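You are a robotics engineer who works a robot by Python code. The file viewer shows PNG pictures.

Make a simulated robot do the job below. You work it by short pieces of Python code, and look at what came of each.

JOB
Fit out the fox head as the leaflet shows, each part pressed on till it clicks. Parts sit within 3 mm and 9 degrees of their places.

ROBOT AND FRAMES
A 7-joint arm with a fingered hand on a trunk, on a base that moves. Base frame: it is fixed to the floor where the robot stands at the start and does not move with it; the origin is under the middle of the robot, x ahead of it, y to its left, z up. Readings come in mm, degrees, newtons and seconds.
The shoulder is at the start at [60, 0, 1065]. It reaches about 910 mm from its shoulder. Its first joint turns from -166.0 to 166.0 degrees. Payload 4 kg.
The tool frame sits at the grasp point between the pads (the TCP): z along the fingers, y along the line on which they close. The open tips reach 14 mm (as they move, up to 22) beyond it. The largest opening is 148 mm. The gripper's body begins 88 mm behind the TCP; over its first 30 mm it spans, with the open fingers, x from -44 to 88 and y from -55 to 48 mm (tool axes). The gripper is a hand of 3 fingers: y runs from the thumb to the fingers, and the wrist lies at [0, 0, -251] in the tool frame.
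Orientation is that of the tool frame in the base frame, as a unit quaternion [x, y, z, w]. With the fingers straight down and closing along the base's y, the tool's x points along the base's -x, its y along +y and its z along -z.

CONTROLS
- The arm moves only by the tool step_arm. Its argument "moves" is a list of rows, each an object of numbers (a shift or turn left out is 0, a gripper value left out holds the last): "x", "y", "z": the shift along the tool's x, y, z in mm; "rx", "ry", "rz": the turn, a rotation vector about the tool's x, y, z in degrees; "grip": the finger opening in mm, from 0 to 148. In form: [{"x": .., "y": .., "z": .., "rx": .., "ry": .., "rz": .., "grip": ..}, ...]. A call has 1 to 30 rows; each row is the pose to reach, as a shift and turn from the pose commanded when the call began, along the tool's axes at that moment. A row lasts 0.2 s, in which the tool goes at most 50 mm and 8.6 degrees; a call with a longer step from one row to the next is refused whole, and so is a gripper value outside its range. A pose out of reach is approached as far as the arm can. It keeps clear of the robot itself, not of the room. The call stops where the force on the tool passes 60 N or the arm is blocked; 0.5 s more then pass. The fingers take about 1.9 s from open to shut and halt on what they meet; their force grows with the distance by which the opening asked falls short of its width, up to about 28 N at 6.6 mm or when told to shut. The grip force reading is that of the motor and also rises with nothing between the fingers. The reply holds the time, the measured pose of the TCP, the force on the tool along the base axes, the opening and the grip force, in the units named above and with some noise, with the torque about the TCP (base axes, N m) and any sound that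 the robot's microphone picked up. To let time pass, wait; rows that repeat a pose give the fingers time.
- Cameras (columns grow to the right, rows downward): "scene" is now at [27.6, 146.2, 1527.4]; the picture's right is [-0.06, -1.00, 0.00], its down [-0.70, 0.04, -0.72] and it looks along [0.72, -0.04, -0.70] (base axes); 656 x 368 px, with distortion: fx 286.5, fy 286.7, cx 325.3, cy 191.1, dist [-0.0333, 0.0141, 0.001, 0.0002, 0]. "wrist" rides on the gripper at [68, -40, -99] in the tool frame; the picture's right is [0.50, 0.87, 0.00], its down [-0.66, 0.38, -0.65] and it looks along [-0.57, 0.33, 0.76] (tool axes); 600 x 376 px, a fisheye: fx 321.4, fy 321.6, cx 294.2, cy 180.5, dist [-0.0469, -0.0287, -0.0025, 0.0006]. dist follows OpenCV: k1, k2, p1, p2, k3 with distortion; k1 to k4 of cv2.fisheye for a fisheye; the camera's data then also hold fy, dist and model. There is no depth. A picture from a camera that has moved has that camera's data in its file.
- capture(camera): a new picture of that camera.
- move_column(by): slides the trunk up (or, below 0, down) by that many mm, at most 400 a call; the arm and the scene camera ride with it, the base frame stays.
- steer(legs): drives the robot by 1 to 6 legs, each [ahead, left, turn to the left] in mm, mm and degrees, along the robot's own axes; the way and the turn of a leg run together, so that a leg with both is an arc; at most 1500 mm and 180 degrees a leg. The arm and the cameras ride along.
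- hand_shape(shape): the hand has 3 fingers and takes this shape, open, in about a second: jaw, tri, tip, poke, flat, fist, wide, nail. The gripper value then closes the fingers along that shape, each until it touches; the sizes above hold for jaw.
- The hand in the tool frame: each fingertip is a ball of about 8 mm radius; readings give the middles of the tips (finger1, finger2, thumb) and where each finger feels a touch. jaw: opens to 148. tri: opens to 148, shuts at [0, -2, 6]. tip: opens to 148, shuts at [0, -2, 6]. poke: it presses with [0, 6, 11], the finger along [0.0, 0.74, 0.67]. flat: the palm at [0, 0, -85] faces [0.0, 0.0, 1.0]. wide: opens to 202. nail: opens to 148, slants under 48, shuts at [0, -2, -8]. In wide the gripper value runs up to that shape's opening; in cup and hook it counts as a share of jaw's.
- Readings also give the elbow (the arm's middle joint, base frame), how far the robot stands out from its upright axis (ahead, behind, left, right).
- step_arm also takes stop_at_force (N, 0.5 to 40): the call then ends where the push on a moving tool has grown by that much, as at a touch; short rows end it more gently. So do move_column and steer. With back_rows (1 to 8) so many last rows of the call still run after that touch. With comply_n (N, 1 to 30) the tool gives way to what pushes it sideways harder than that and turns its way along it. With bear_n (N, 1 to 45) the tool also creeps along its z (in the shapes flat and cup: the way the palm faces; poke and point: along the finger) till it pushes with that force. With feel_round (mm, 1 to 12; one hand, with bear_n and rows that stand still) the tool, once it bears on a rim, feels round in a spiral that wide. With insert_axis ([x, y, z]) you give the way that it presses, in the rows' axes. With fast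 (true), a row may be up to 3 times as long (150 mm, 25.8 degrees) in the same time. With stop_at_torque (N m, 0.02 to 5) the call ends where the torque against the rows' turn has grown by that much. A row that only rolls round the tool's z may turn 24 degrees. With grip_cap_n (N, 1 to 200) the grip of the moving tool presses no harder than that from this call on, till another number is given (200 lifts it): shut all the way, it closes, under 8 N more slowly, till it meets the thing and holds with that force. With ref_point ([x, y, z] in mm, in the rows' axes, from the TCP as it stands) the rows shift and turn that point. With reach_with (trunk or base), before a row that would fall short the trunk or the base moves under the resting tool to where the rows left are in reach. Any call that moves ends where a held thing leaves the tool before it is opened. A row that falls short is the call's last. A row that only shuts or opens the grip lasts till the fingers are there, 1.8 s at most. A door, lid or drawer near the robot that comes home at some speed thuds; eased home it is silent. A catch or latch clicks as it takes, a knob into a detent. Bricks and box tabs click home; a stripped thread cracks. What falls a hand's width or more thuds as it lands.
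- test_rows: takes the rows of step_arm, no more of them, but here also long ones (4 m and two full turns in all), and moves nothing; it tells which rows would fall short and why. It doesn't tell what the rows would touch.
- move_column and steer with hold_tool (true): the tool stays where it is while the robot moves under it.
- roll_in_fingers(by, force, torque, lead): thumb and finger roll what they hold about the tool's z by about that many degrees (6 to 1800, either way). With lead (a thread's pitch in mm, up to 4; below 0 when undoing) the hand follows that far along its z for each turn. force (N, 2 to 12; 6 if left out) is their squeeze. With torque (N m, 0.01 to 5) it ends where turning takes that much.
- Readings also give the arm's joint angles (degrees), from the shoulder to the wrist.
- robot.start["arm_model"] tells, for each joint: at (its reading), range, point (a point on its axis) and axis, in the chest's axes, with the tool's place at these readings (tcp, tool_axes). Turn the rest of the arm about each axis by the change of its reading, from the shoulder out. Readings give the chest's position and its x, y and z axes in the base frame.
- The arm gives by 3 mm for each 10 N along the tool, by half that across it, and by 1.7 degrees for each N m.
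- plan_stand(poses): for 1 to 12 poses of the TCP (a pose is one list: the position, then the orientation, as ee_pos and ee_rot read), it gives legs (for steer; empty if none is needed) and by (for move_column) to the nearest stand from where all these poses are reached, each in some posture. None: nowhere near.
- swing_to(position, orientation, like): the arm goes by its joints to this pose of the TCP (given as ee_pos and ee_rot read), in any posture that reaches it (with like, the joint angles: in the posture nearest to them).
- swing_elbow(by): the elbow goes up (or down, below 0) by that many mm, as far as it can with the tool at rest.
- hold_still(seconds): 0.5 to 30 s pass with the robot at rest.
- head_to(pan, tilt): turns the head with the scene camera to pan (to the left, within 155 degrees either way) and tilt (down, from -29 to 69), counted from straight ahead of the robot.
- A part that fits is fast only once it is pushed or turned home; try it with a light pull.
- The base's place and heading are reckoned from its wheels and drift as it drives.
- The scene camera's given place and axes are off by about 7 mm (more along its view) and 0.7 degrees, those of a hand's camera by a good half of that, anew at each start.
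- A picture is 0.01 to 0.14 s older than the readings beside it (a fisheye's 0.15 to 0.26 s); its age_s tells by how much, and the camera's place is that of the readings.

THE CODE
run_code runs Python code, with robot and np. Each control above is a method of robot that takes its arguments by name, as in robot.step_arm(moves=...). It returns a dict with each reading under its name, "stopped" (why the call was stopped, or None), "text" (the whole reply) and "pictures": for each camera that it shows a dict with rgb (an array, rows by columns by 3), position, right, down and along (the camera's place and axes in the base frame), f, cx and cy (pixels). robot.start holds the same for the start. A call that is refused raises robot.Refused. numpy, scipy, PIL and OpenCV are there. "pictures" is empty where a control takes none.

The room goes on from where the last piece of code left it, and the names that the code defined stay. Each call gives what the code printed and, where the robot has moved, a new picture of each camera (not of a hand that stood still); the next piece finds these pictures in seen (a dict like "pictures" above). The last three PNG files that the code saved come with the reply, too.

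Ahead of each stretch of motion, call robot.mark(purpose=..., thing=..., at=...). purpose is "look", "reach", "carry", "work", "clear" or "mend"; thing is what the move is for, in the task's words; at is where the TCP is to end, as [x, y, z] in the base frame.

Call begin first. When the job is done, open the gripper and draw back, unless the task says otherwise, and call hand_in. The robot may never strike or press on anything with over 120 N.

Request:
begin()

```text
The code runs in /workdir/runs/start0.
time_s: 0.0
ee_pos: [287.5, 272.0, 1252.1]
ee_rot: [0.0, 1.0, -0.001, 0.001]
ft_force: [-0.2, 0.5, -0.5]
ft_torque: [0.01, -0.01, 0.0]
finger_gap: 147.7
gripper_force: 0.1
shape: jaw
fingertips: [[71.4, 41.6, 6.2], [-70.9, 41.3, 5.9], [0.0, -82.1, 6.5]]
joint angles: [-74.0, 1.7, -25.0, 76.6, 0.7, 101.9, -40.8]
elbow: [87.2, 35.7, 1399.5]
trunk travel left (down, up): [-500.0, 90.0]
robot x, y, heading: [-0.8, 2.4, -0.1]
stands out: [371.0, 285.0, 328.0, 261.0]
chest position: [0.2, 0.5, 1064.9]
chest axes: [[1.0, 0.0, 0.0], [0.0, 1.0, -0.0001], [0.0, 0.0001, 1.0]]
head pan, tilt: [-3.2, 44.2]
at 0 s; pictures: scene, wrist
```

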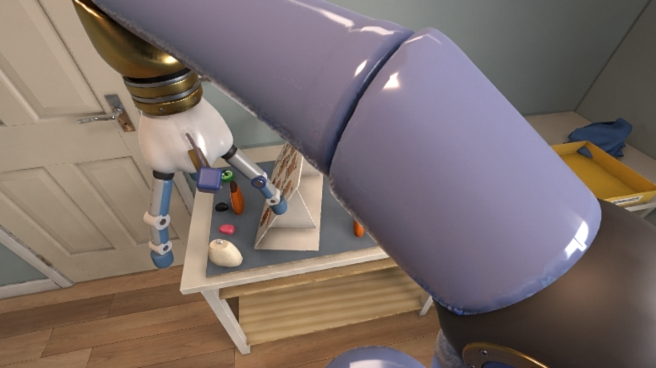

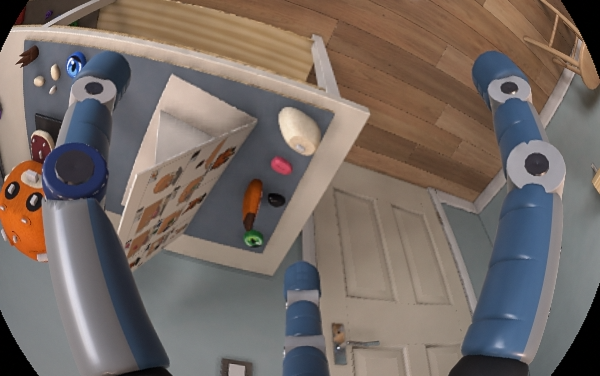

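```python
from PIL import Image
import cv2, json
print(robot.start.keys())
for k,v in robot.start.items():
    if k not in('pictures',): print(k, v)
for n,p in robot.start['pictures'].items():
    print(n,{k:v for k,v in p.items() if k!='rgb'})
    im=Image.fromarray(p['rgb']); im.resize((im.width*3,im.height*3),Image.LANCZOS).save(f'{n}0.png')
```

```text
dict_keys(['stopped', 'text', 'time_s', 'ee_pos', 'ee_rot', 'ft_force', 'ft_torque', 'finger_gap', 'gripper_force', 'shape', 'fingertips', 'joint angles', 'elbow', 'trunk travel left (down, up)', 'robot x, y, heading', 'stands out', 'chest position', 'chest axes', 'head pan, tilt', 'pictures', 'arm_model'])
stopped None
text time_s: 0.0
ee_pos: [287.5, 272.0, 1252.1]
ee_rot: [0.0, 1.0, -0.001, 0.001]
ft_force: [-0.2, 0.5, -0.5]
ft_torque: [0.01, -0.01, 0.0]
finger_gap: 147.7
gripper_force: 0.1
shape: jaw
fingertips: [[71.4, 41.6, 6.2], [-70.9, 41.3, 5.9], [0.0, -82.1, 6.5]]
joint angles: [-74.0, 1.7, -25.0, 76.6, 0.7, 101.9, -40.8]
elbow: [87.2, 35.7, 1399.5]
trunk travel left (down, up): [-500.0, 90.0]
robot x, y, heading: [-0.8, 2.4, -0.1]
stands out: [371.0, 285.0, 328.0, 261.0]
chest position: [0.2, 0.5, 1064.9]
chest axes: [[1.0, 0.0, 0.0], [0.0, 1.0, -0.0001], [0.0, 0.0001, 1.0]]
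head pan, tilt: [-3.2, 44.2]
time_s 0.0
ee_pos [287.5, 272.0, 1252.1]
ee_rot [0.0, 1.0, -0.001, 0.001]
ft_force [-0.2, 0.5, -0.5]
ft_torque [0.01, -0.01, 0.0]
finger_gap 147.7
gripper_force 0.1
shape jaw
fingertips [[71.4, 41.6, 6.2], [-70.9, 41.3, 5.9], [0.0, -82.1, 6.5]]
joint angles [-74.0, 1.7, -25.0, 76.6, 0.7, 101.9, -40.8]
elbow [87.2, 35.7, 1399.5]
trunk travel left (down, up) [-500.0, 90.0]
robot x, y, heading [-0.8, 2.4, -0.1]
stands out [371.0, 285.0, 328.0, 261.0]
chest position [0.2, 0.5, 1064.9]
chest axes [[1.0, 0.0, 0.0], [0.0, 1.0, -0.0001], [0.0, 0.0001, 1.0]]
head pan, tilt [-3.2, 44.2]
arm_model {'at': [-74.03, 1.66, -24.98, 76.59, 0.67, 101.88, -40.81], 'range': [[-164.0, 164.0], [-84.0, 118.0], [-147.0, 147.0], [2.0, 147.0], [-164.0, 164.0], [-115.0, 115.0], [-172.0, 172.0]], 'point': [[60.0, -0.1, -161.7], [60.0, -0.1, 0.2], [60.8, 2.7, 101.1], [86.6, 36.8, 335.7], [147.5, 108.0, 392.8], [288.1, 270.9, 438.2], [288.2, 270.9, 368.2]], 'axis': [[0.0, 0.0001, -1.0], [-0.9614, 0.2752, 0.0], [0.008, 0.0278, 0.9996], [-0.7553, 0.6553, -0.0122], [0.6393, 0.7407, 0.2064], [-0.7569, 0.6535, -0.0008], [0.0009, -0.0001, -1.0]], 'slides': [False, False, False, False, False, False, False], 'tcp': [288.3, 270.9, 187.5], 'tool_axes': [[-1.0, -0.0002, -0.0009], [-0.0002, 1.0, -0.0001], [0.0009, -0.0001, -1.0]]}
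scene {'position': array([  27.6,  146.2, 1527.4]), 'right': array([-5.610e-02, -9.984e-01,  1.000e-04]), 'down': array([-0.6962,  0.039 , -0.7168]), 'along': array([ 0.7157, -0.0403, -0.6973]), 'f': 286.5, 'cx': 325.3, 'cy': 191.1, 'fy': 286.7, 'dist': array([-0.0333,  0.0141,  0.001 ,  0.0002,  0.    ]), 'model': 'radial', 'age_s': 0.017}
wrist {'position': array([ 219.1,  232. , 1351.3]), 'right': array([-0.5004,  0.8657, -0.0022]), 'down': array([0.6542, 0.3797, 0.6541]), 'along': array([ 0.5671,  0.326 , -0.7564]), 'f': 321.4, 'cx': 294.2, 'cy': 180.5, 'fy': 321.6, 'dist': array([-0.0469, -0.0287, -0.0025,  0.0006]), 'model': 'fisheye', 'age_s': 0.182}
at 0 s; pictures: scene0.png, wrist0.png
```

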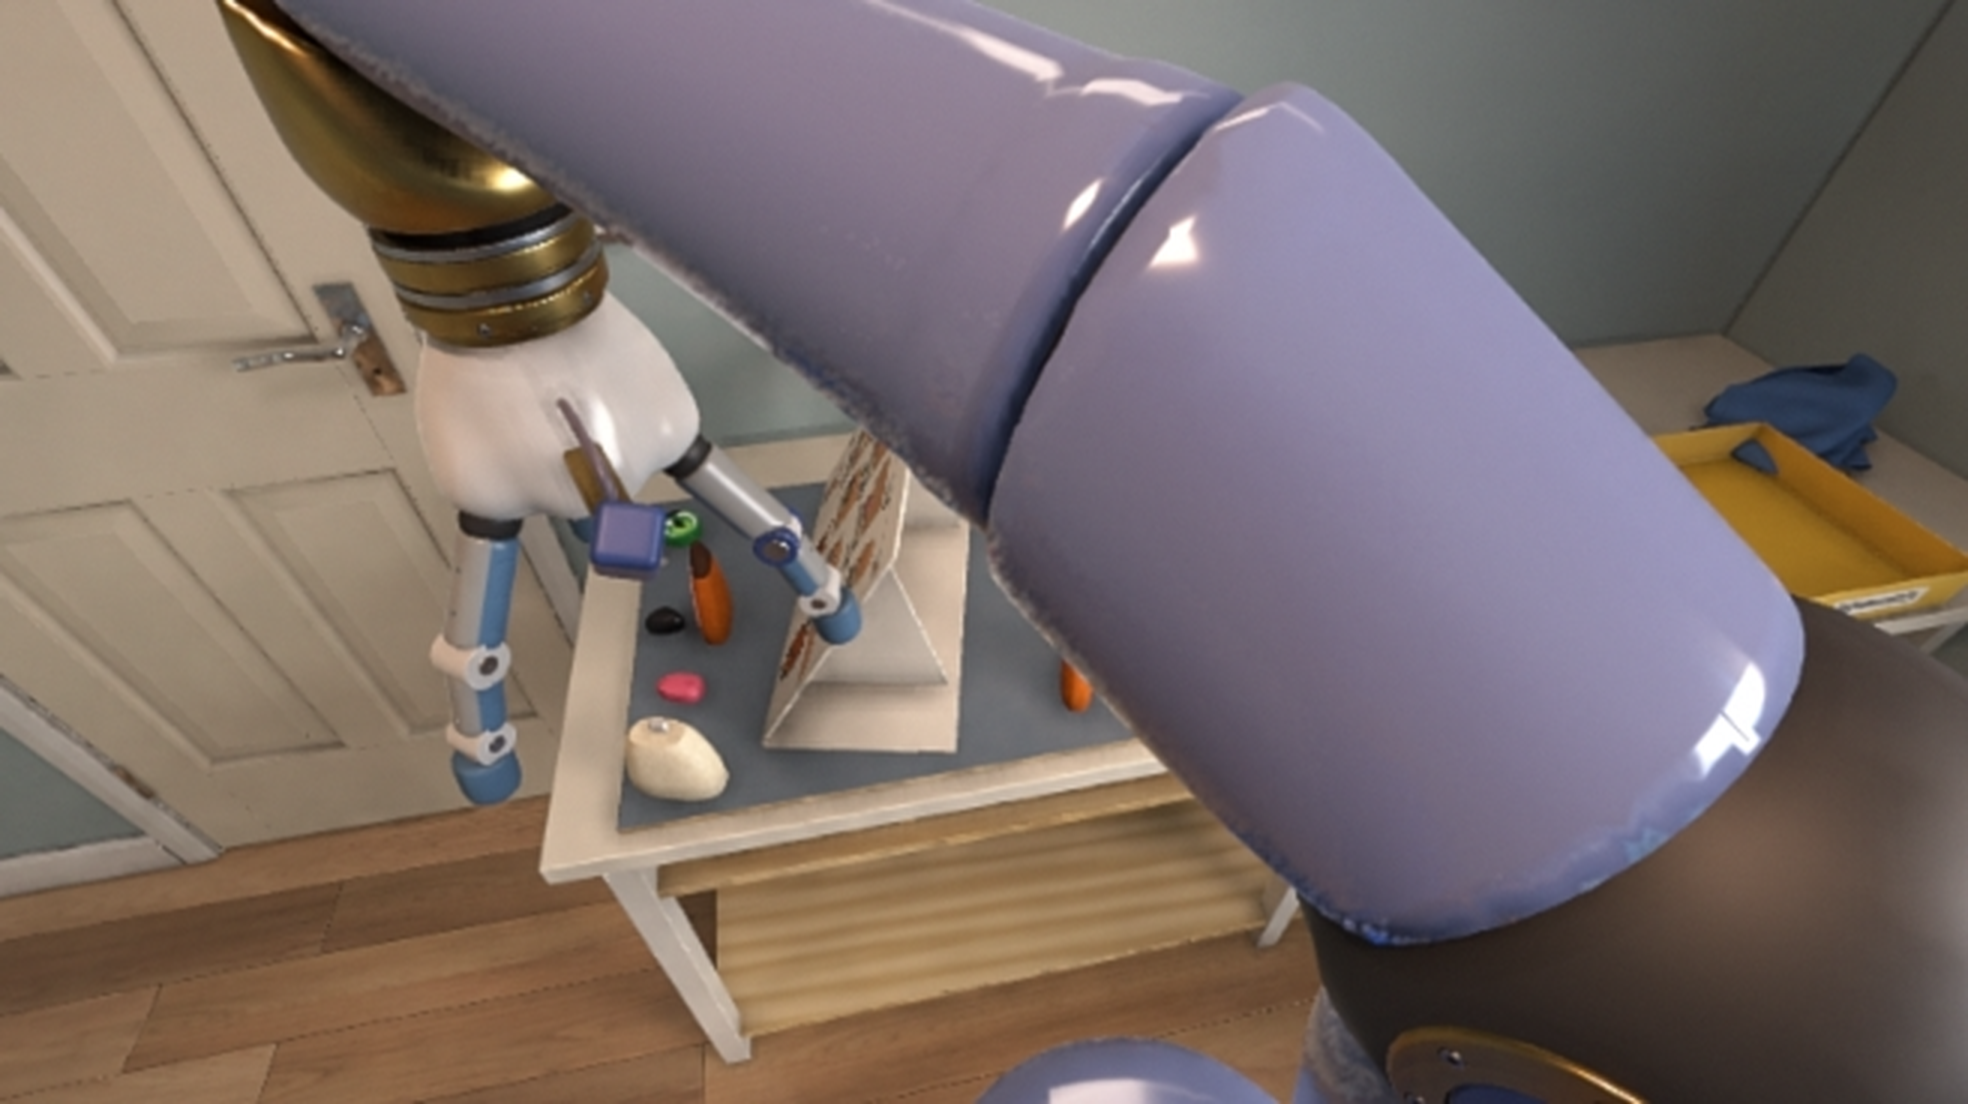

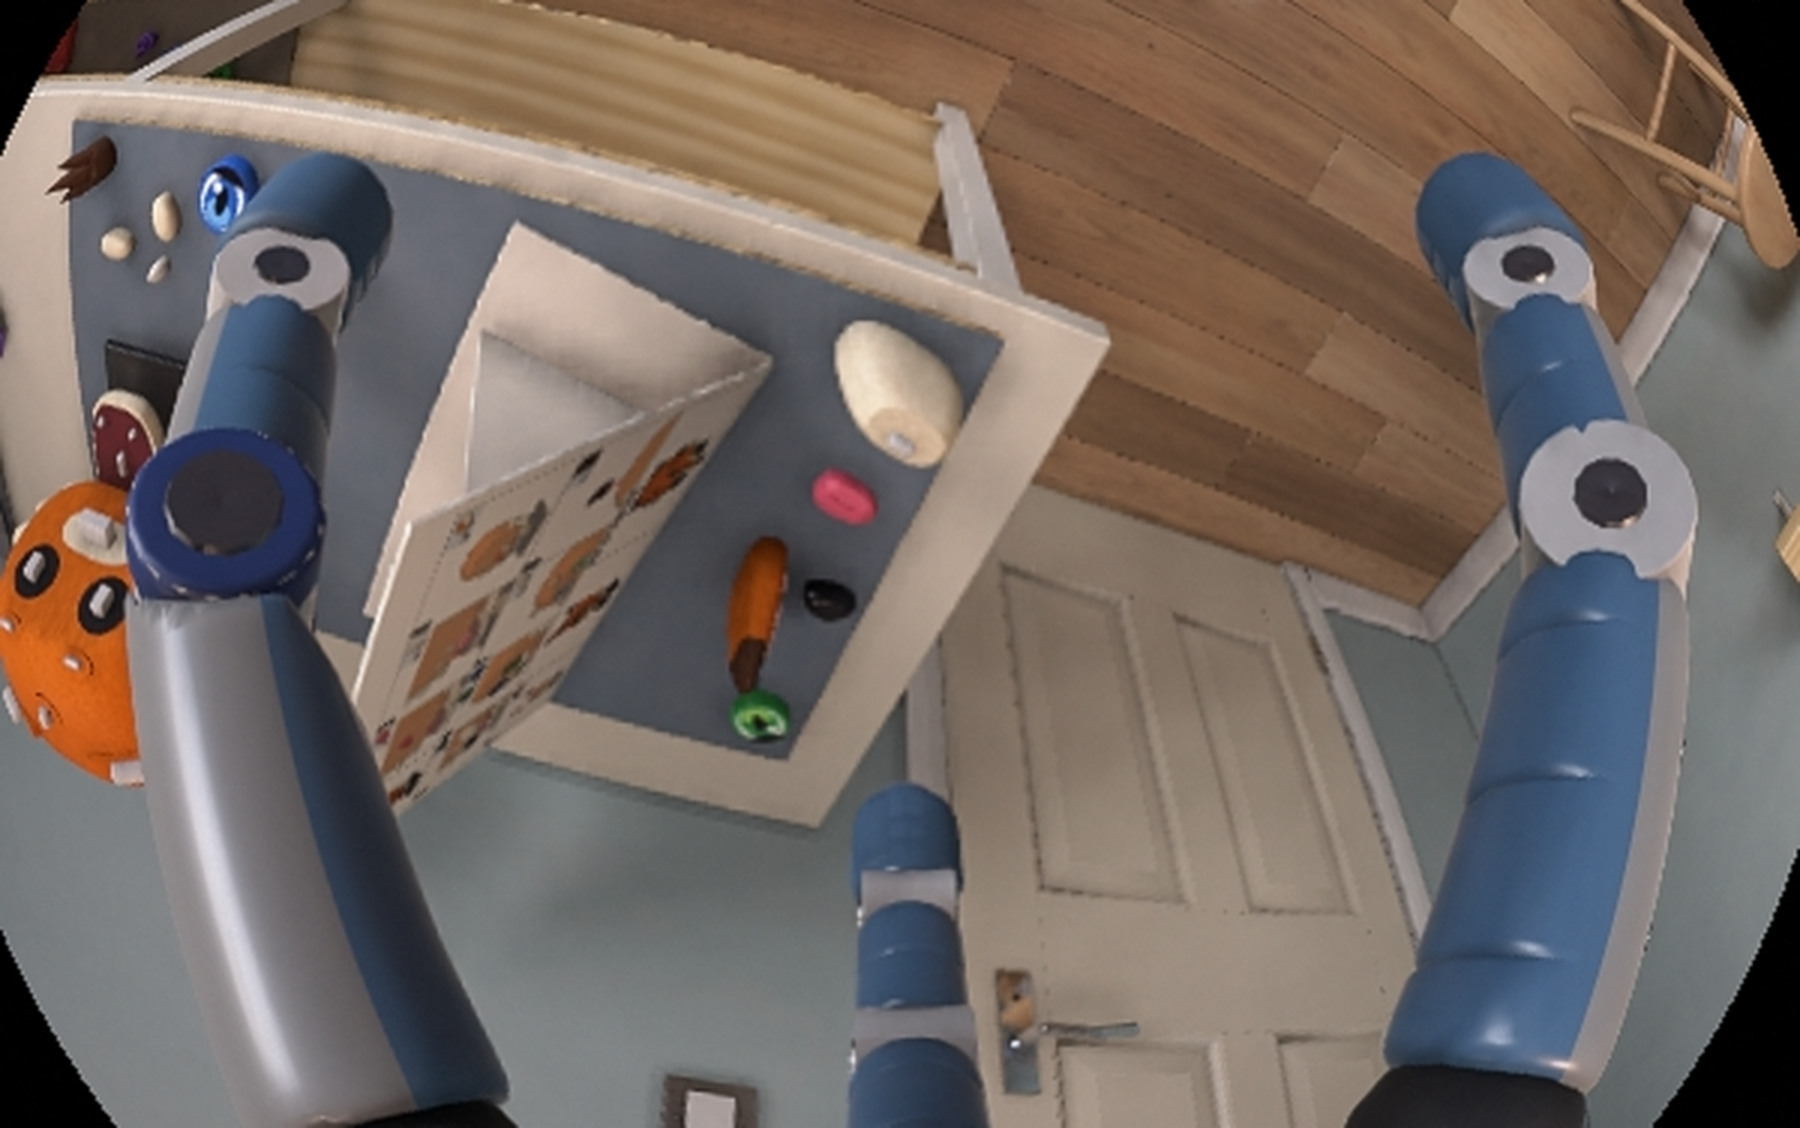

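```python
from scipy.spatial.transform import Rotation as Rot
from scipy.optimize import least_squares
np.set_printoptions(precision=2,suppress=True,linewidth=150)
def KD(p): return np.array([[p['f'],0,p['cx']],[0,p.get('fy',p['f']),p['cy']],[0,0,1.]]), np.array(p['dist'],float)
def Rc(p): return np.array([p['right'],p['down'],p['along']],float).T
def ray(p,uv):
    K,D=KD(p); uv=np.array(uv,float).reshape(-1,1,2)
    if p['model']=='fisheye': n=cv2.fisheye.undistortPoints(uv,K,D)
    else: n=cv2.undistortPoints(uv,K,D)
    n=n.reshape(-1,2); d=np.c_[n,np.ones(len(n))]@Rc(p).T
    d/=np.linalg.norm(d,axis=1)[:,None]
    return d if len(d)>1 else d[0]
def proj(p,X):
    X=np.array(X,float); s=X.shape; X=X.reshape(-1,3); K,D=KD(p)
    c=(X-p['position'])@Rc(p)
    if p['model']=='fisheye':
        r=np.hypot(c[:,0],c[:,1])+1e-12; t=np.arctan2(r,c[:,2])
        td=t*(1+D[0]*t**2+D[1]*t**4+D[2]*t**6+D[3]*t**8)
        n=c[:,:2]*(td/r)[:,None]
    else:
        x=c[:,0]/c[:,2];y=c[:,1]/c[:,2];r2=x*x+y*y
        k=1+D[0]*r2+D[1]*r2**2+D[4]*r2**3
        n=np.c_[x*k+2*D[2]*x*y+D[3]*(r2+2*x*x), y*k+D[2]*(r2+2*y*y)+2*D[3]*x*y]
    uv=n*[K[0,0],K[1,1]]+[K[0,2],K[1,2]]
    return uv.reshape(s[:-1]+(2,))
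def onz(p,uv,z):
    d=ray(p,uv); o=np.array(p['position'])
    return o+d*((z-o[2])/d[...,2])[...,None]
def tri(obs):
    A=np.zeros((3,3));b=np.zeros(3)
    for p,uv in obs:
        d=ray(p,uv);M=np.eye(3)-np.outer(d,d);A+=M;b+=M@p['position']
    X=np.linalg.solve(A,b)
    return X,[round(float(np.linalg.norm(proj(p,X)-uv)),1) for p,uv in obs]
def u(x,y,s=3,o=(0,0)): return np.array([(x+.5)/s-.5+o[0],(y+.5)/s-.5+o[1]])
S0=robot.start['pictures']['scene'];W0=robot.start['pictures']['wrist']
for n,a,b in [('tcorner',(541,868),(1106,330)),('mat',(618,831),(1003,341)),('lf1',(765,745),(772,358)),('lf2',(957,751),(518,221)),('pink',(681,687),(845,497)),('black',(665,621),(829,599)),('green',(682,527),(760,715)),('muz',(658,724),(899,441)),('leg',(738,1060),(945,105)),('lftop',(893,566),(412,522))]:
    print(n,*tri([(S0,u(*a)),(W0,u(*b))]))
```

```text
tcorner [375.41 473.95 874.8 ] [2.9, 3.8]
mat [425.44 436.59 842.52] [1.3, 1.8]
lf1 [490.98 313.96 869.16] [0.1, 0.2]
lf2 [494.17 139.12 839.74] [0.2, 0.3]
pink [532.28 387.61 907.33] [0.6, 0.9]
black [543.65 386.04 983.49] [0.3, 0.5]
green [939.3  501.96 746.64] [1.1, 1.4]
muz [445.23 373.36 969.38] [1.2, 1.9]
leg [443.44 459.08 167.43] [2.7, 2.9]
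lftop [ 488.07  182.08 1094.98] [1.4, 2.7]
at 0 s; pictures: none, as the robot has not moved
```

```python
for z in (830,850,870):
    print(z)
    for n,a,b in [('tcorner',(541,868),(1106,330)),('mat',(618,831),(1003,341)),('lf1',(765,745),(772,358)),('lf2',(957,751),(518,221)),('pink',(681,687),(845,497)),('black',(665,621),(829,599)),('green',(682,527),(760,715))]:
        print(n,onz(S0,u(*a),z),onz(W0,u(*b),z))
z=850
for n,b in [('matFL',(790,758)),('tFL',(820,826)),('matNR',(75,122)),('lf back',(365,610)),('lf far',(495,750)),('tuft',(85,170)),('blue',(228,195)),('base',(108,342))]:
    print(n,onz(W0,u(*b),z))
def rect(p,R,f=500,w=1200,h=900):
    xs,ys=np.meshgrid(np.arange(w),np.arange(h))
    d=np.stack([(xs-w/2)/f,(ys-h/2)/f,np.ones_like(xs,float)],-1)@R.T
    uv=proj(p,p['position']+d*500).astype(np.float32)
    return cv2.remap(p['rgb'],uv[...,0],uv[...,1],cv2.INTER_CUBIC)
def look(along,up=(0,0,1)):
    a=np.array(along,float);a/=np.linalg.norm(a);r=np.cross(a,up);r/=np.linalg.norm(r);d=np.cross(a,r)
    return np.array([r,d,a]).T
def ortho(p,O,ex,ey,w,h,s):
    xs,ys=np.meshgrid(np.arange(int(w*s))/s,np.arange(int(h*s))/s)
    X=np.array(O,float)+xs[...,None]*np.array(ex,float)+ys[...,None]*np.array(ey,float)
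    uv=proj(p,X).astype(np.float32)
    return cv2.remap(p['rgb'],uv[...,0],uv[...,1],cv2.INTER_CUBIC)
Image.fromarray(rect(W0,look([0.62,-0.1,-0.7]),f=800,w=1600,h=1100)).save('a.png')
```

```text
830
tcorner [400.2  504.19 830.  ] [389.78 488.83 830.  ]
mat [432.69 445.35 830.  ] [430.71 438.17 830.  ]
lf1 [518.37 324.17 830.  ] [513.24 320.38 830.  ]
lf2 [501.4  138.66 830.  ] [498.83 137.76 830.  ]
pink [594.63 419.34 830.  ] [587.47 413.02 830.  ]
black [688.96 454.7  830.  ] [679.43 449.23 830.  ]
green [847.89 465.95 830.  ] [834.27 462.88 830.  ]
850
tcorner [389.52 493.92 850.  ] [383.23 478.98 850.  ]
mat [421.08 436.78 850.  ] [422.59 430.26 850.  ]
lf1 [504.29 319.07 850.  ] [501.95 316.99 850.  ]
lf2 [487.81 138.87 850.  ] [488.09 141.38 850.  ]
pink [578.37 411.5  850.  ] [573.34 406.08 850.  ]
black [670.   445.85 850.  ] [661.77 440.9  850.  ]
green [824.37 456.78 850.  ] [810.66 454.02 850.  ]
870
tcorner [378.83 483.66 870.  ] [376.68 469.13 870.  ]
mat [409.46 428.2  870.  ] [414.47 422.35 870.  ]
lf1 [490.22 313.96 870.  ] [490.67 313.6  870.  ]
lf2 [474.23 139.09 870.  ] [477.36 144.99 870.  ]
pink [562.11 403.67 870.  ] [559.2  399.13 870.  ]
black [651.03 437.   870.  ] [644.11 432.56 870.  ]
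green [800.85 447.61 870.  ] [787.06 445.16 870.  ]
matFL [852.34 502.03 850.  ]
tFL [939.5  576.17 850.  ]
matNR [ 539.97 -267.82  850.  ]
lf back [878.22 109.17 850.  ]
lf far [1002.07  260.86  850.  ]
tuft [ 576.43 -241.32  850.  ]
blue [550.23 -73.   850.  ]
base [ 721.91 -189.23  850.  ]
at 0 s; pictures: a.png
```

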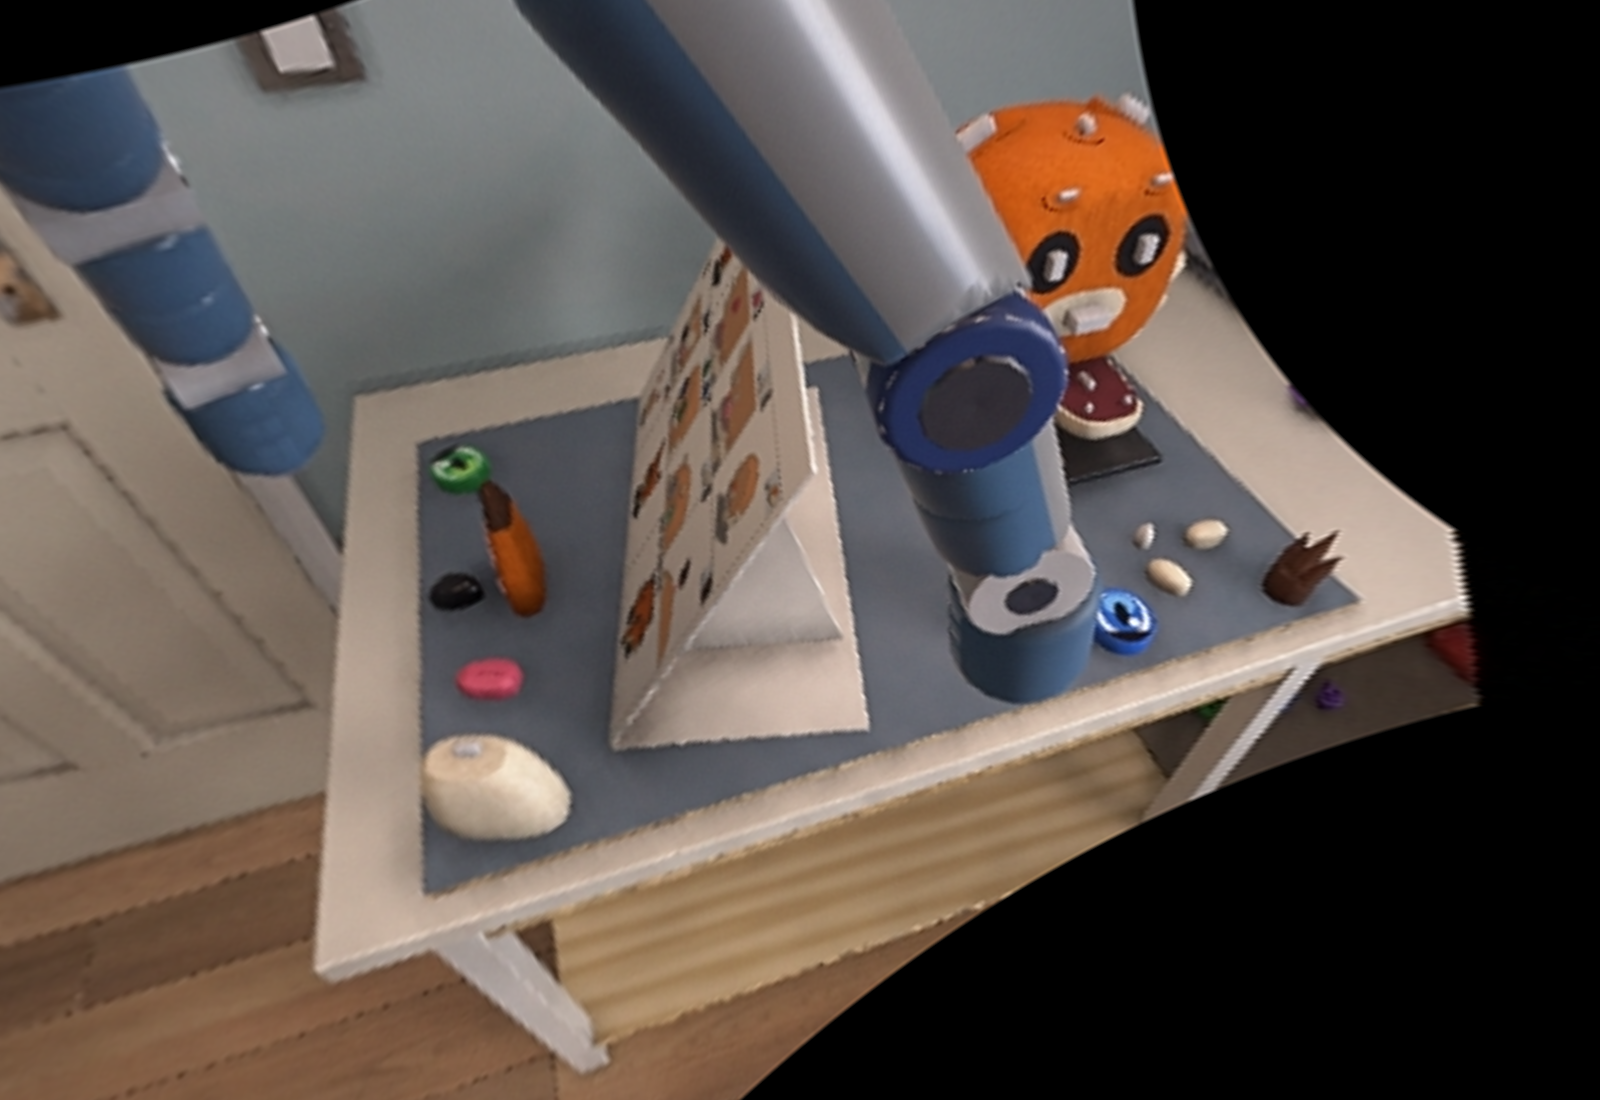

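```python
AM=robot.start['arm_model']
def fk(q,chest=None):
    T=np.eye(4);pts=[]
    for i in range(7):
        a=np.array(AM['axis'][i]);a/=np.linalg.norm(a);p=np.array(AM['point'][i])
        pts.append((T@np.r_[p,1])[:3])
        R=Rot.from_rotvec(a*np.radians(q[i]-AM['at'][i])).as_matrix()
        M=np.eye(4);M[:3,:3]=R;M[:3,3]=p-R@p;T=T@M
    P=(T@np.r_[AM['tcp'],1])[:3];R=T[:3,:3]@np.array(AM['tool_axes']).T
    pts=np.array(pts)
    if chest is not None:
        c,A=chest; P=c+A@P;R=A@R;pts=c+pts@A.T
    return P,R,pts
def chest(r): return np.array(r['chest position']),np.array(r['chest axes']).T
last=robot.start
def pose(r=None):
    r=r or last
    return np.array(r['ee_pos'],float),Rot.from_quat(r['ee_rot']).as_matrix()
P0,R0=pose()
CAMp=R0.T@(W0['position']-P0);CAMR=R0.T@Rc(W0)
print(CAMp,CAMR)
def wcam(P,R):
    C=R@CAMR;d=dict(W0);d.update(position=P+R@CAMp,right=C[:,0],down=C[:,1],along=C[:,2]);return d
pts=fk(AM['at'])[2];print(np.linalg.norm(pts[3]-pts[1]),np.linalg.norm(pts[5]-pts[3]))
for e in (2,10,20,40,60,100,147):
    q=list(AM['at']);q[3]=e;pts=fk(q)[2];print(e,np.linalg.norm(pts[5]-pts[1]))
mask=np.zeros((376,600),np.uint8)
for poly in ([(330,150),(395,190),(350,330),(325,600),(400,800),(520,1128),(230,1128),(125,560),(210,280),(260,170)],[(1415,200),(1480,150),(1570,200),(1700,480),(1690,800),(1600,1128),(1350,1128),(1480,750),(1510,500)],[(850,800),(905,780),(965,810),(990,1128),(845,1128)]):
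    cv2.fillPoly(mask,[(np.array(poly)/3).astype(np.int32)],1)
mask[:3]=1;mask[-3:]=1;mask[:,:25]=1;mask[:,-25:]=1
from scipy.ndimage import distance_transform_edt, map_coordinates
sd=distance_transform_edt(1-mask)-distance_transform_edt(mask)
LO=np.array([492,314,862.]);Lx=np.array([0.996,-0.08,0]);Lu=np.array([-0.04,-0.48,0.876]);Ln=np.cross(Lu,Lx);print(Ln)
G=np.array([LO+Lx*a+Lu*b for a in np.linspace(15,355,9) for b in np.linspace(15,255,7)])
def cost(x,sh,verbose=False):
    P=x[:3];R=Rot.from_rotvec(x[3:]/100).as_matrix();c=wcam(P,R)
    uv=proj(c,G);s=map_coordinates(sd,[uv[:,1],uv[:,0]],order=1,mode='nearest')-np.maximum(0,-uv[:,1])-np.maximum(0,uv[:,1]-376)
    v=c['position']-G;dist=np.linalg.norm(v,axis=1);cs=np.clip((v@Ln)/dist,0.05,1)
    res=321/dist*np.sqrt(cs)
    wr=P-251*R[:,2];reach=np.linalg.norm(wr-sh)
    if verbose: print(P,R[:,2],c['position'],res.min(),res.mean(),(s<0).sum(),reach)
    return np.mean(1/res)+0.01*np.maximum(0,4-s).mean()*10+0.02*max(0,reach-640)+0.02*max(0,1000-P[2])
from scipy.optimize import minimize
for sh in ([60,0,1065],[160,180,1065]):
  for up in ([0,0,-1],[1,0,-1],[1,0,0],[1,0,1],[0,0,1]):
    C=look(-Ln,up);R=C@CAMR.T;P=G.mean(0)+Ln*330-R@CAMp
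    o=minimize(cost,np.r_[P,Rot.from_matrix(R).as_rotvec()*100],args=(np.array(sh),),method='Powell')
    print(sh,up,round(o.fun,2),o.x,end=' ');cost(o.x,np.array(sh),True)
```

```text
[ 68.2  -40.2  -99.26] [[ 0.5  -0.66 -0.57]
 [ 0.87  0.38  0.33]
 [-0.   -0.65  0.76]]
338.569667867634 325.44017883475914
2 661.1509927835356
10 663.8337850038748
20 662.6410279273799
40 645.179695631867
60 608.1235862585186
100 480.30063497781333
147 257.808845524247
[0.07 0.87 0.48]
[60, 0, 1065] [0, 0, -1] 1.48 [ 542.4   320.76 1020.99  250.29  116.38   -6.6 ] [ 542.4   320.76 1020.99] [ 0.11 -0.36 -0.93] [ 545.79  429.31 1086.75] 0.5931519508113697 1.0471114313634722 16 639.9999829143964
[60, 0, 1065] [1, 0, -1] 1.12 [ 636.71  305.32 1091.73  272.1   102.03   50.13] [ 636.71  305.32 1091.73] [ 0.38 -0.06 -0.92] [ 623.29  386.57 1188.36] 0.6109765740059128 1.010245192886386 4 634.034519946218
[60, 0, 1065] [1, 0, 0] 1.2 [ 615.41  321.35 1110.29  269.12    4.71  110.97] [ 615.41  321.35 1110.29] [ 0.7  -0.2  -0.69] [ 596.95  388.14 1216.67] 0.5491019926845536 0.9194788083715556 2 574.0818906428995
[60, 0, 1065] [1, 0, 1] 1.2 [ 583.99  343.08 1052.97  156.06  -75.99  188.15] [ 583.99  343.08 1052.97] [ 0.66 -0.74  0.16] [ 537.68  448.06 1107.33] 0.5738436637428773 0.9663406293420058 3 639.9999997194858
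[60, 0, 1065] [0, 0, 1] 1.72 [ 544.48  277.13 1075.18  145.53 -134.15  164.14] [ 544.48  277.13 1075.18] [ 0.38 -0.92 -0.09] [ 524.93  368.43 1161.2 ] 0.48650447168795574 0.975485428371028 20 639.9999999989166
[160, 180, 1065] [0, 0, -1] 1.01 [ 646.55  334.53 1073.62  245.5   133.24  -16.27] [ 646.55  334.53 1073.62] [ 0.06 -0.35 -0.94] [ 644.79  443.34 1139.01] 0.7228434124818435 1.0287329207123799 1 582.961524015744
[160, 180, 1065] [1, 0, -1] 1.12 [ 678.98  375.01 1045.27  255.42   70.26   31.48] [ 678.98  375.01 1045.27] [ 0.33 -0.38 -0.86] [ 686.33  479.23 1117.42] 0.8129029770290506 0.9848261498256137 4 558.8256872864324
[160, 180, 1065] [1, 0, 0] 1.04 [ 670.98  352.1  1047.51  212.31   -5.67  106.17] [ 670.98  352.1  1047.51] [ 0.67 -0.64 -0.38] [ 663.01  463.08 1108.65] 0.7952990110035254 1.0356009050166224 4 483.5248628390528
[160, 180, 1065] [1, 0, 1] 1.18 [ 688.79  380.46 1058.93  160.04  -75.7   140.73] [ 688.79  380.46 1058.93] [ 0.46 -0.89 -0.  ] [ 690.17  492.94 1117.79] 0.7987470554872449 0.9531556113246952 5 590.8823469866776
[160, 180, 1065] [0, 0, 1] 1.11 [ 641.69  297.46 1014.96   81.07 -122.    157.9 ] [ 641.69  297.46 1014.96] [-0.04 -0.96  0.28] [ 661.48  413.89 1061.57] 0.8374611537233579 1.2505262451927601 9 621.1321407123021
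at 0 s; pictures: none, as the robot has not moved
```

```python
from scipy.spatial.transform import Slerp
def cost2(x,sh):
    return cost(x,sh)+0.02*max(0,135-(x[:3]-LO)@Ln)
o=minimize(cost2,np.array([636.71,335.32,1091.73,272.1,102.03,50.13]),args=(np.array([60,0,1065]),),method='Nelder-Mead',options=dict(maxiter=3000))
cost(o.x,np.array([60,0,1065]),True)
Pv=o.x[:3];Rv=Rot.from_rotvec(o.x[3:]/100).as_matrix();print(Rv,np.degrees(Rot.from_matrix(R0.T@Rv).as_rotvec()))
def path(wps,P=None,R=None,step=40,ang=7.5,smooth=True):
    # wps: list of (P,R); returns dense list of poses, corners rounded
    if P is None: P,R=pose()
    Ps=[np.array(P,float)]+[np.array(w[0],float) for w in wps];Rs=[R]+[w[1] for w in wps]
    L=[max(np.linalg.norm(Ps[i+1]-Ps[i])/step,np.degrees(Rot.from_matrix(Rs[i].T@Rs[i+1]).magnitude())/ang,1e-3) for i in range(len(wps))]
    t=np.r_[0,np.cumsum(L)];n=max(1,int(np.ceil(t[-1]-1e-6)))
    sl=Slerp(t,Rot.from_matrix(Rs));Ps=np.array(Ps)
    ts=np.linspace(0,t[-1],n+1)
    f=lambda s:np.array([np.interp(s,t,Ps[:,k]) for k in range(3)])
    out=[]
    for i,s in enumerate(ts[1:]):
        w=min(1.0,s,t[-1]-s) if smooth else 0
        out.append((np.mean([f(s+e) for e in np.linspace(-w,w,9)],0),sl(min(s,t[-1])).as_matrix()))
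    return out
def rows(ps,grip=None,P=None,R=None):
    if P is None: P,R=pose()
    out=[]
    for i,(p,r) in enumerate(ps):
        d=R.T@(p-P);v=np.degrees(Rot.from_matrix(R.T@r).as_rotvec())
        m=dict(x=float(d[0]),y=float(d[1]),z=float(d[2]),rx=float(v[0]),ry=float(v[1]),rz=float(v[2]))
        if grip is not None: m['grip']=float(grip[i] if np.ndim(grip) else grip)
        out.append(m)
    return out
ps=path([((Pv+P0)/2+[0,70,30],Slerp([0,1],Rot.from_matrix([R0,Rv]))(0.5).as_matrix()),(Pv,Rv)])
for p,r in ps:
    tips=p+np.array([[71,41,6],[-71,41,6],[0,-82,6]])@r.T
    print(p,((tips-LO)@Ln).min().round())
print(robot.test_rows(moves=rows(ps))['text'])
```

```text
[ 627.8   329.05 1095.44] [ 0.38 -0.06 -0.92] [ 607.34  412.26 1189.13] 0.5998866698153243 0.962541062195865 2 639.9999845963742
[[ 0.65  0.66  0.38]
 [ 0.73 -0.68 -0.06]
 [ 0.22  0.32 -0.92]] [-24.34 -15.19 131.53]
[ 306.41  282.95 1246.73] 70.0
[ 325.31  293.89 1241.36] 78.0
[ 344.22  304.84 1235.99] 88.0
[ 363.12  315.79 1230.62] 98.0
[ 382.03  326.74 1225.25] 110.0
[ 400.93  337.68 1219.88] 123.0
[ 419.84  348.63 1214.51] 137.0
[ 438.74  359.57 1209.14] 151.0
[ 457.65  366.19 1201.91] 162.0
[ 476.55  365.91 1191.73] 160.0
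[ 495.46  361.31 1179.69] 144.0
[ 514.37  356.7  1167.66] 129.0
[ 533.27  352.09 1155.62] 115.0
[ 552.18  347.49 1143.58] 102.0
[ 571.08  342.88 1131.55] 90.0
[ 589.99  338.27 1119.51] 79.0
[ 608.89  333.66 1107.47] 69.0
[ 627.8   329.05 1095.44] 60.0
every row is in reach
fingertips at the last pose, as now bent (base frame): [[704.0, 352.0, 1119.0], [612.0, 248.0, 1087.0], [577.0, 384.0, 1064.0]]
at 0 s; pictures: scene, wrist
```

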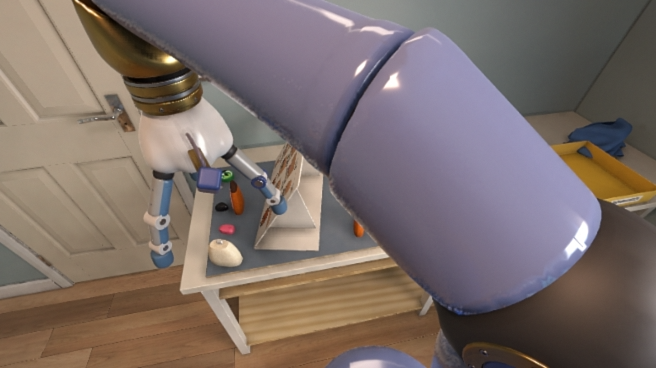

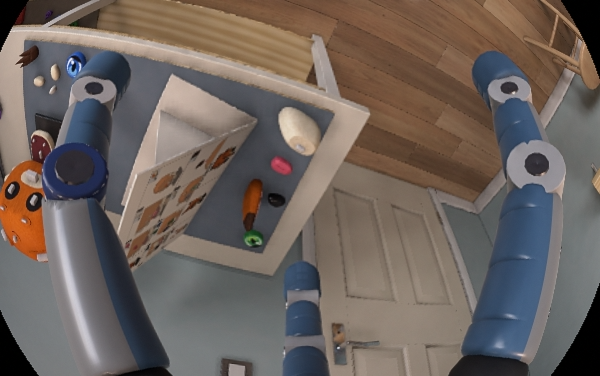

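```python
LOG=[]
def show(r,keys=('stopped','ee_pos','ee_rot','ft_force','ft_torque','finger_gap','gripper_force','joint angles','elbow')):
    print({k:r.get(k) for k in keys})
    ex=[l for l in r['text'].split('\n') if l.split(':')[0] not in robot.start]
    if ex: print(ex)
def do(fn,**kw):
    global last
    r=getattr(robot,fn)(**kw);last=r;LOG.append((fn,r));return r
def up(im,s=3,name=None,box=None):
    if isinstance(im,dict): im=im['rgb']
    if box: im=im[box[1]:box[3],box[0]:box[2]]
    o=cv2.resize(im,None,fx=s,fy=s,interpolation=cv2.INTER_CUBIC)
    if name: Image.fromarray(o).save(name)
    return o
robot.mark(purpose='look',thing='leaflet',at=Pv.tolist())
r=do('step_arm',moves=rows(ps));show(r);print(r['pictures'].keys())
W1=robot.capture(camera='wrist')['pictures']['wrist'];S1=robot.capture(camera='scene')['pictures']['scene']
up(W1,3,'w.png');up(S1,3,'s.png')
```

```text
{'stopped': None, 'ee_pos': [629.5, 330.1, 1094.1], 'ee_rot': [0.901, 0.385, 0.167, 0.106], 'ft_force': [0.5, 0.1, -0.1], 'ft_torque': [0.04, -0.02, 0.01], 'finger_gap': 147.7, 'gripper_force': 0.0, 'joint angles': [-52.4, 49.9, -45.6, 43.0, 21.1, 76.7, 67.6], 'elbow': [245.1, 202.3, 1263.6]}
["joints allow a turn about the tool's z of: [110.0, -250.0]"]
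dict_keys([])
at 4 s; pictures: scene, wrist, w.png, s.png
```

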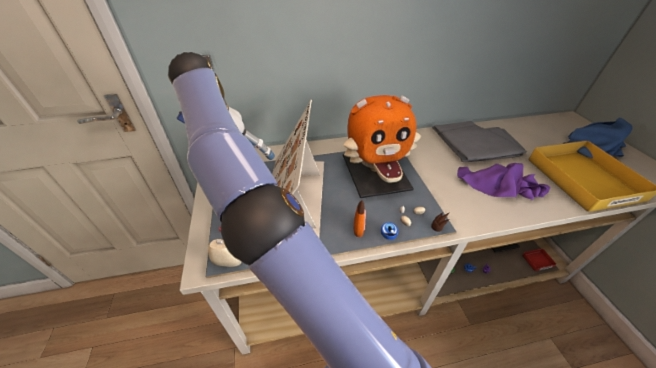

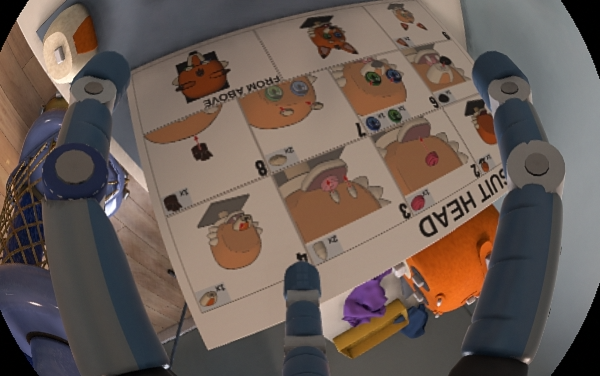

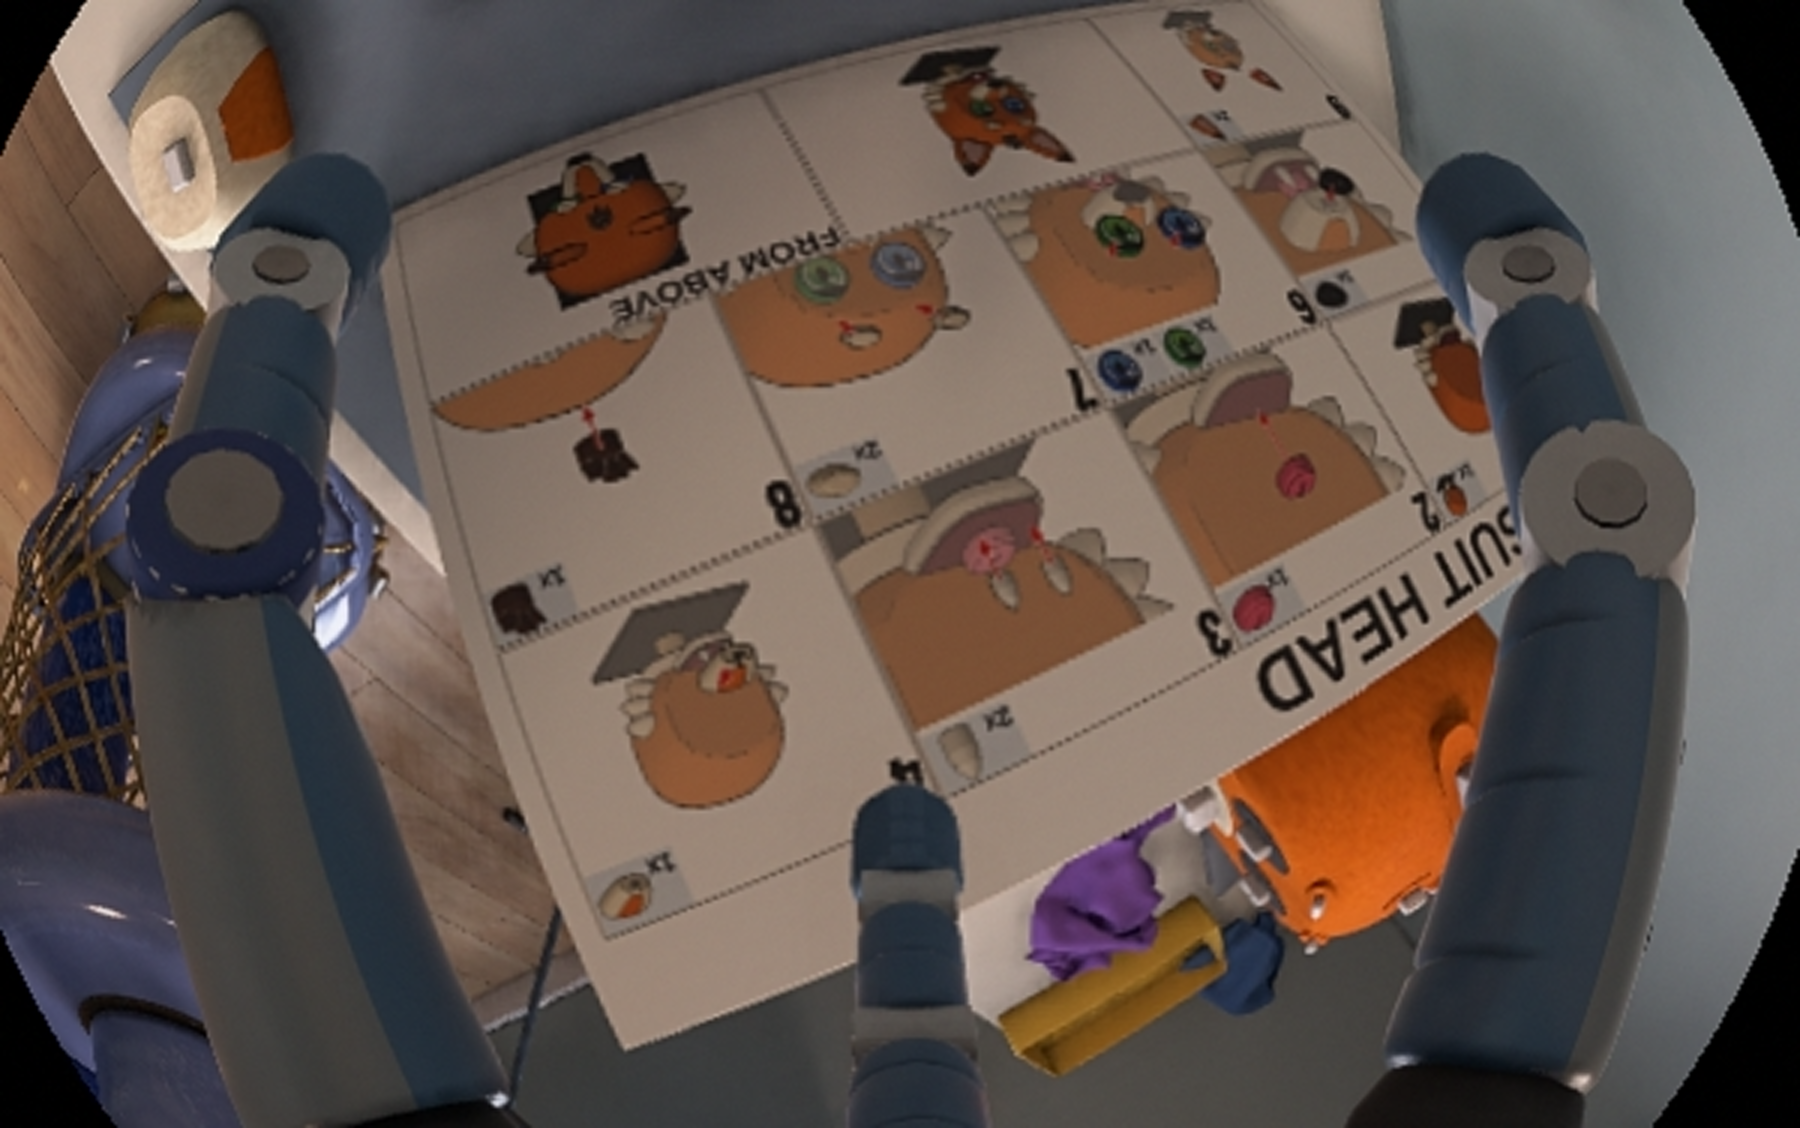

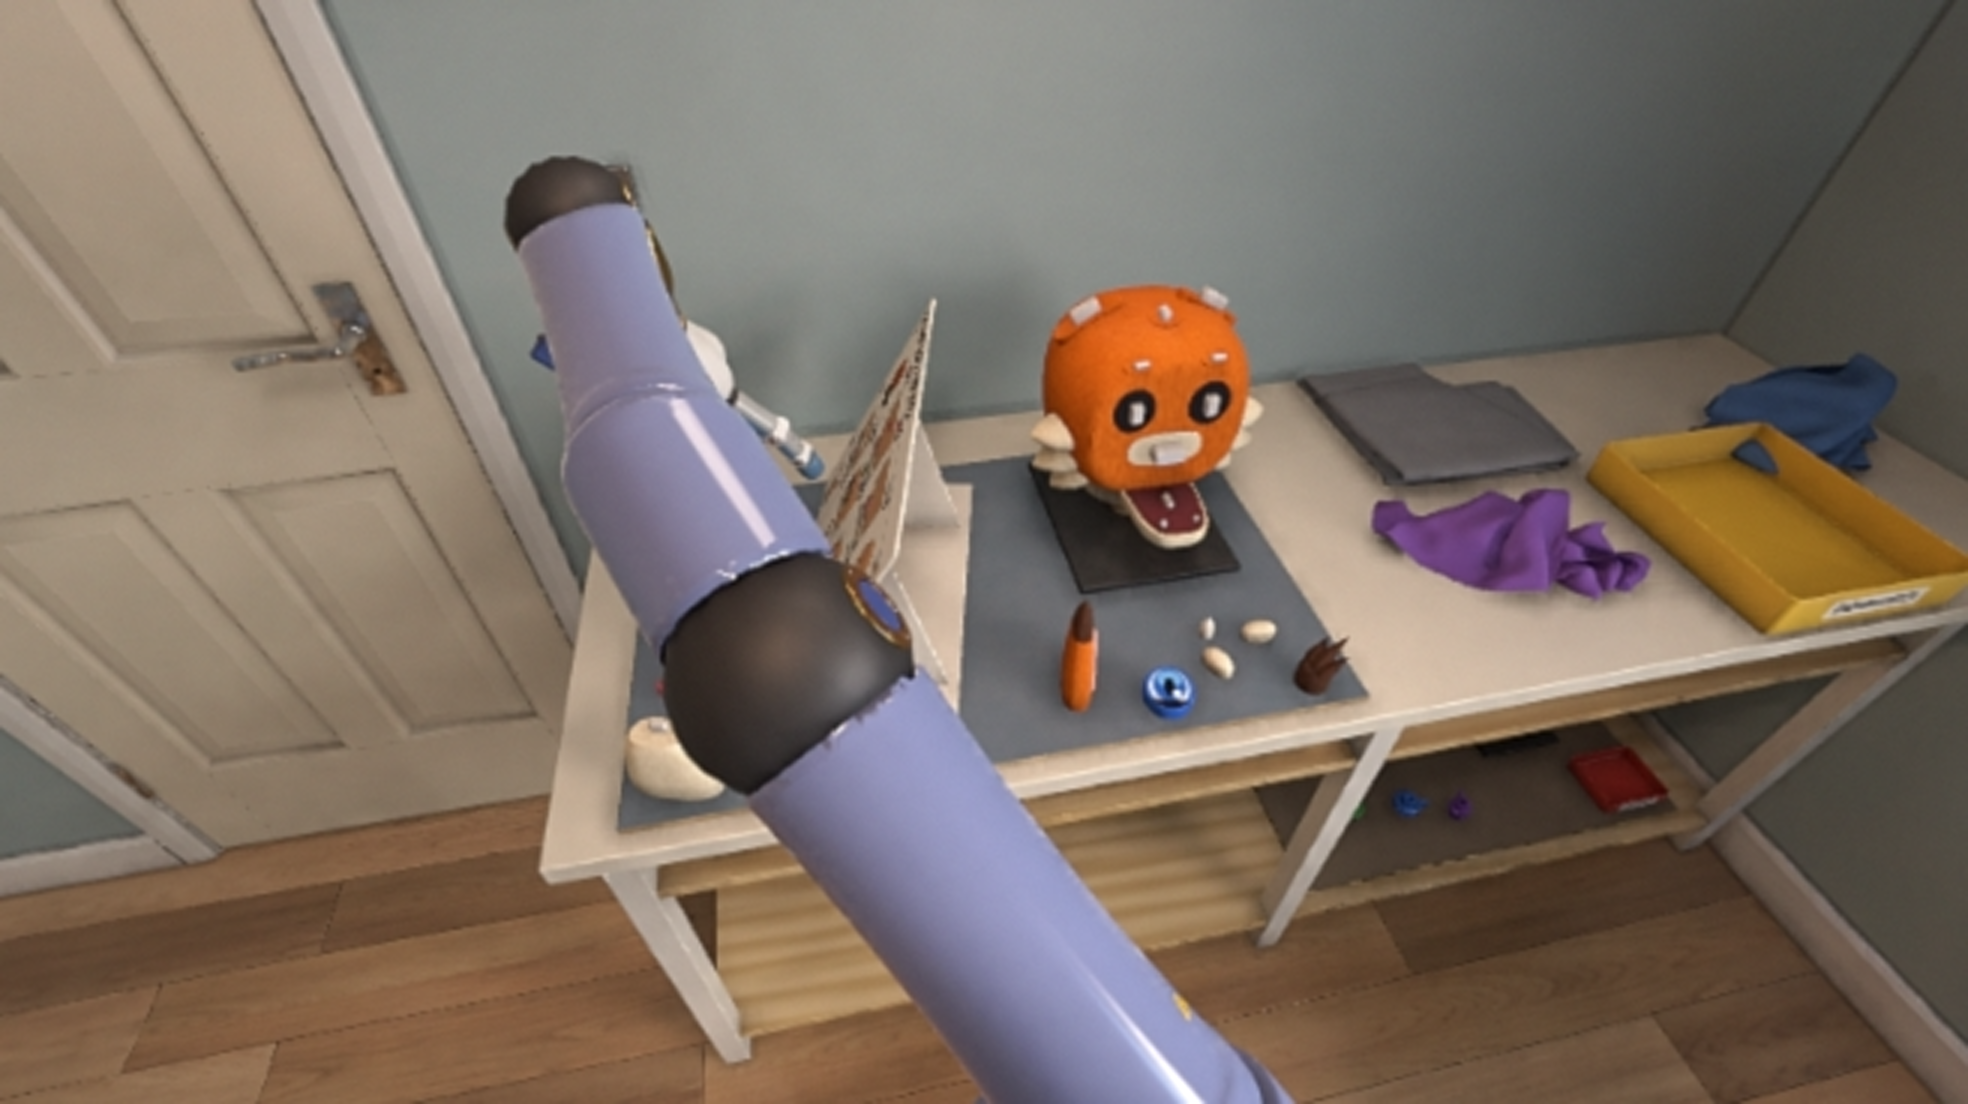

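```python
def cap(cam,n=6):
    ps=[robot.capture(camera=cam) for _ in range(n)]
    p=dict(ps[0]['pictures'][cam])
    p['rgbf']=np.mean([q['pictures'][cam]['rgb'].astype(np.float32) for q in ps],0)
    p['rgb']=np.clip(p['rgbf']+.5,0,255).astype(np.uint8)
    for k in('position','right','down','along'): p[k]=np.mean([q['pictures'][cam][k] for q in ps],0)
    U,_,Vt=np.linalg.svd(Rc(p));C=U@Vt;p['right'],p['down'],p['along']=C.T
    if 'ee_pos' in ps[0]:
        p['P']=np.mean([q['ee_pos'] for q in ps],0);p['R']=Rot.from_quat([q['ee_rot'] for q in ps]).mean().as_matrix()
    p['poss']=np.array([q['pictures'][cam]['position'] for q in ps])
    return p
W1=cap('wrist',8);S1=cap('scene',8)
print(W1.keys(),W1['poss'])
print(robot.capture(camera='wrist')['text'])
for n,a,b in [('top near',(412,522),(627,1050)),('bottom near',(772,358),(377,212)),('muzpeg',(899,441),(178,165))]:
    print(n,*tri([(W0,u(*a)),(W1,u(*b))]))
im=ortho(W1,LO+Lx*400+Lu*310,-Lx,-Lu,430,330,4)
Image.fromarray(np.clip(im*1.5,0,255).astype(np.uint8)).save('l.png')
up(S1,8,'s.png',(300,80,480,260))
```

```text
dict_keys(['position', 'right', 'down', 'along', 'f', 'cx', 'cy', 'fy', 'dist', 'model', 'age_s', 'rgb', 'rgbf', 'poss']) [[ 610.2  413.3 1190. ]
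 [ 610.2  413.3 1190. ]
 [ 610.2  413.3 1190. ]
 [ 610.2  413.3 1190. ]
 [ 610.2  413.3 1190. ]
 [ 610.2  413.3 1190. ]
 [ 610.2  413.3 1190. ]
 [ 610.2  413.3 1190. ]]
taken
top near [ 516.93  175.75 1076.49] [2.8, 4.4]
bottom near [530.17 327.35 798.36] [1.0, 1.3]
muzpeg [493.32 401.41 888.52] [0.8, 1.1]
at 4 s; pictures: l.png, s.png
```

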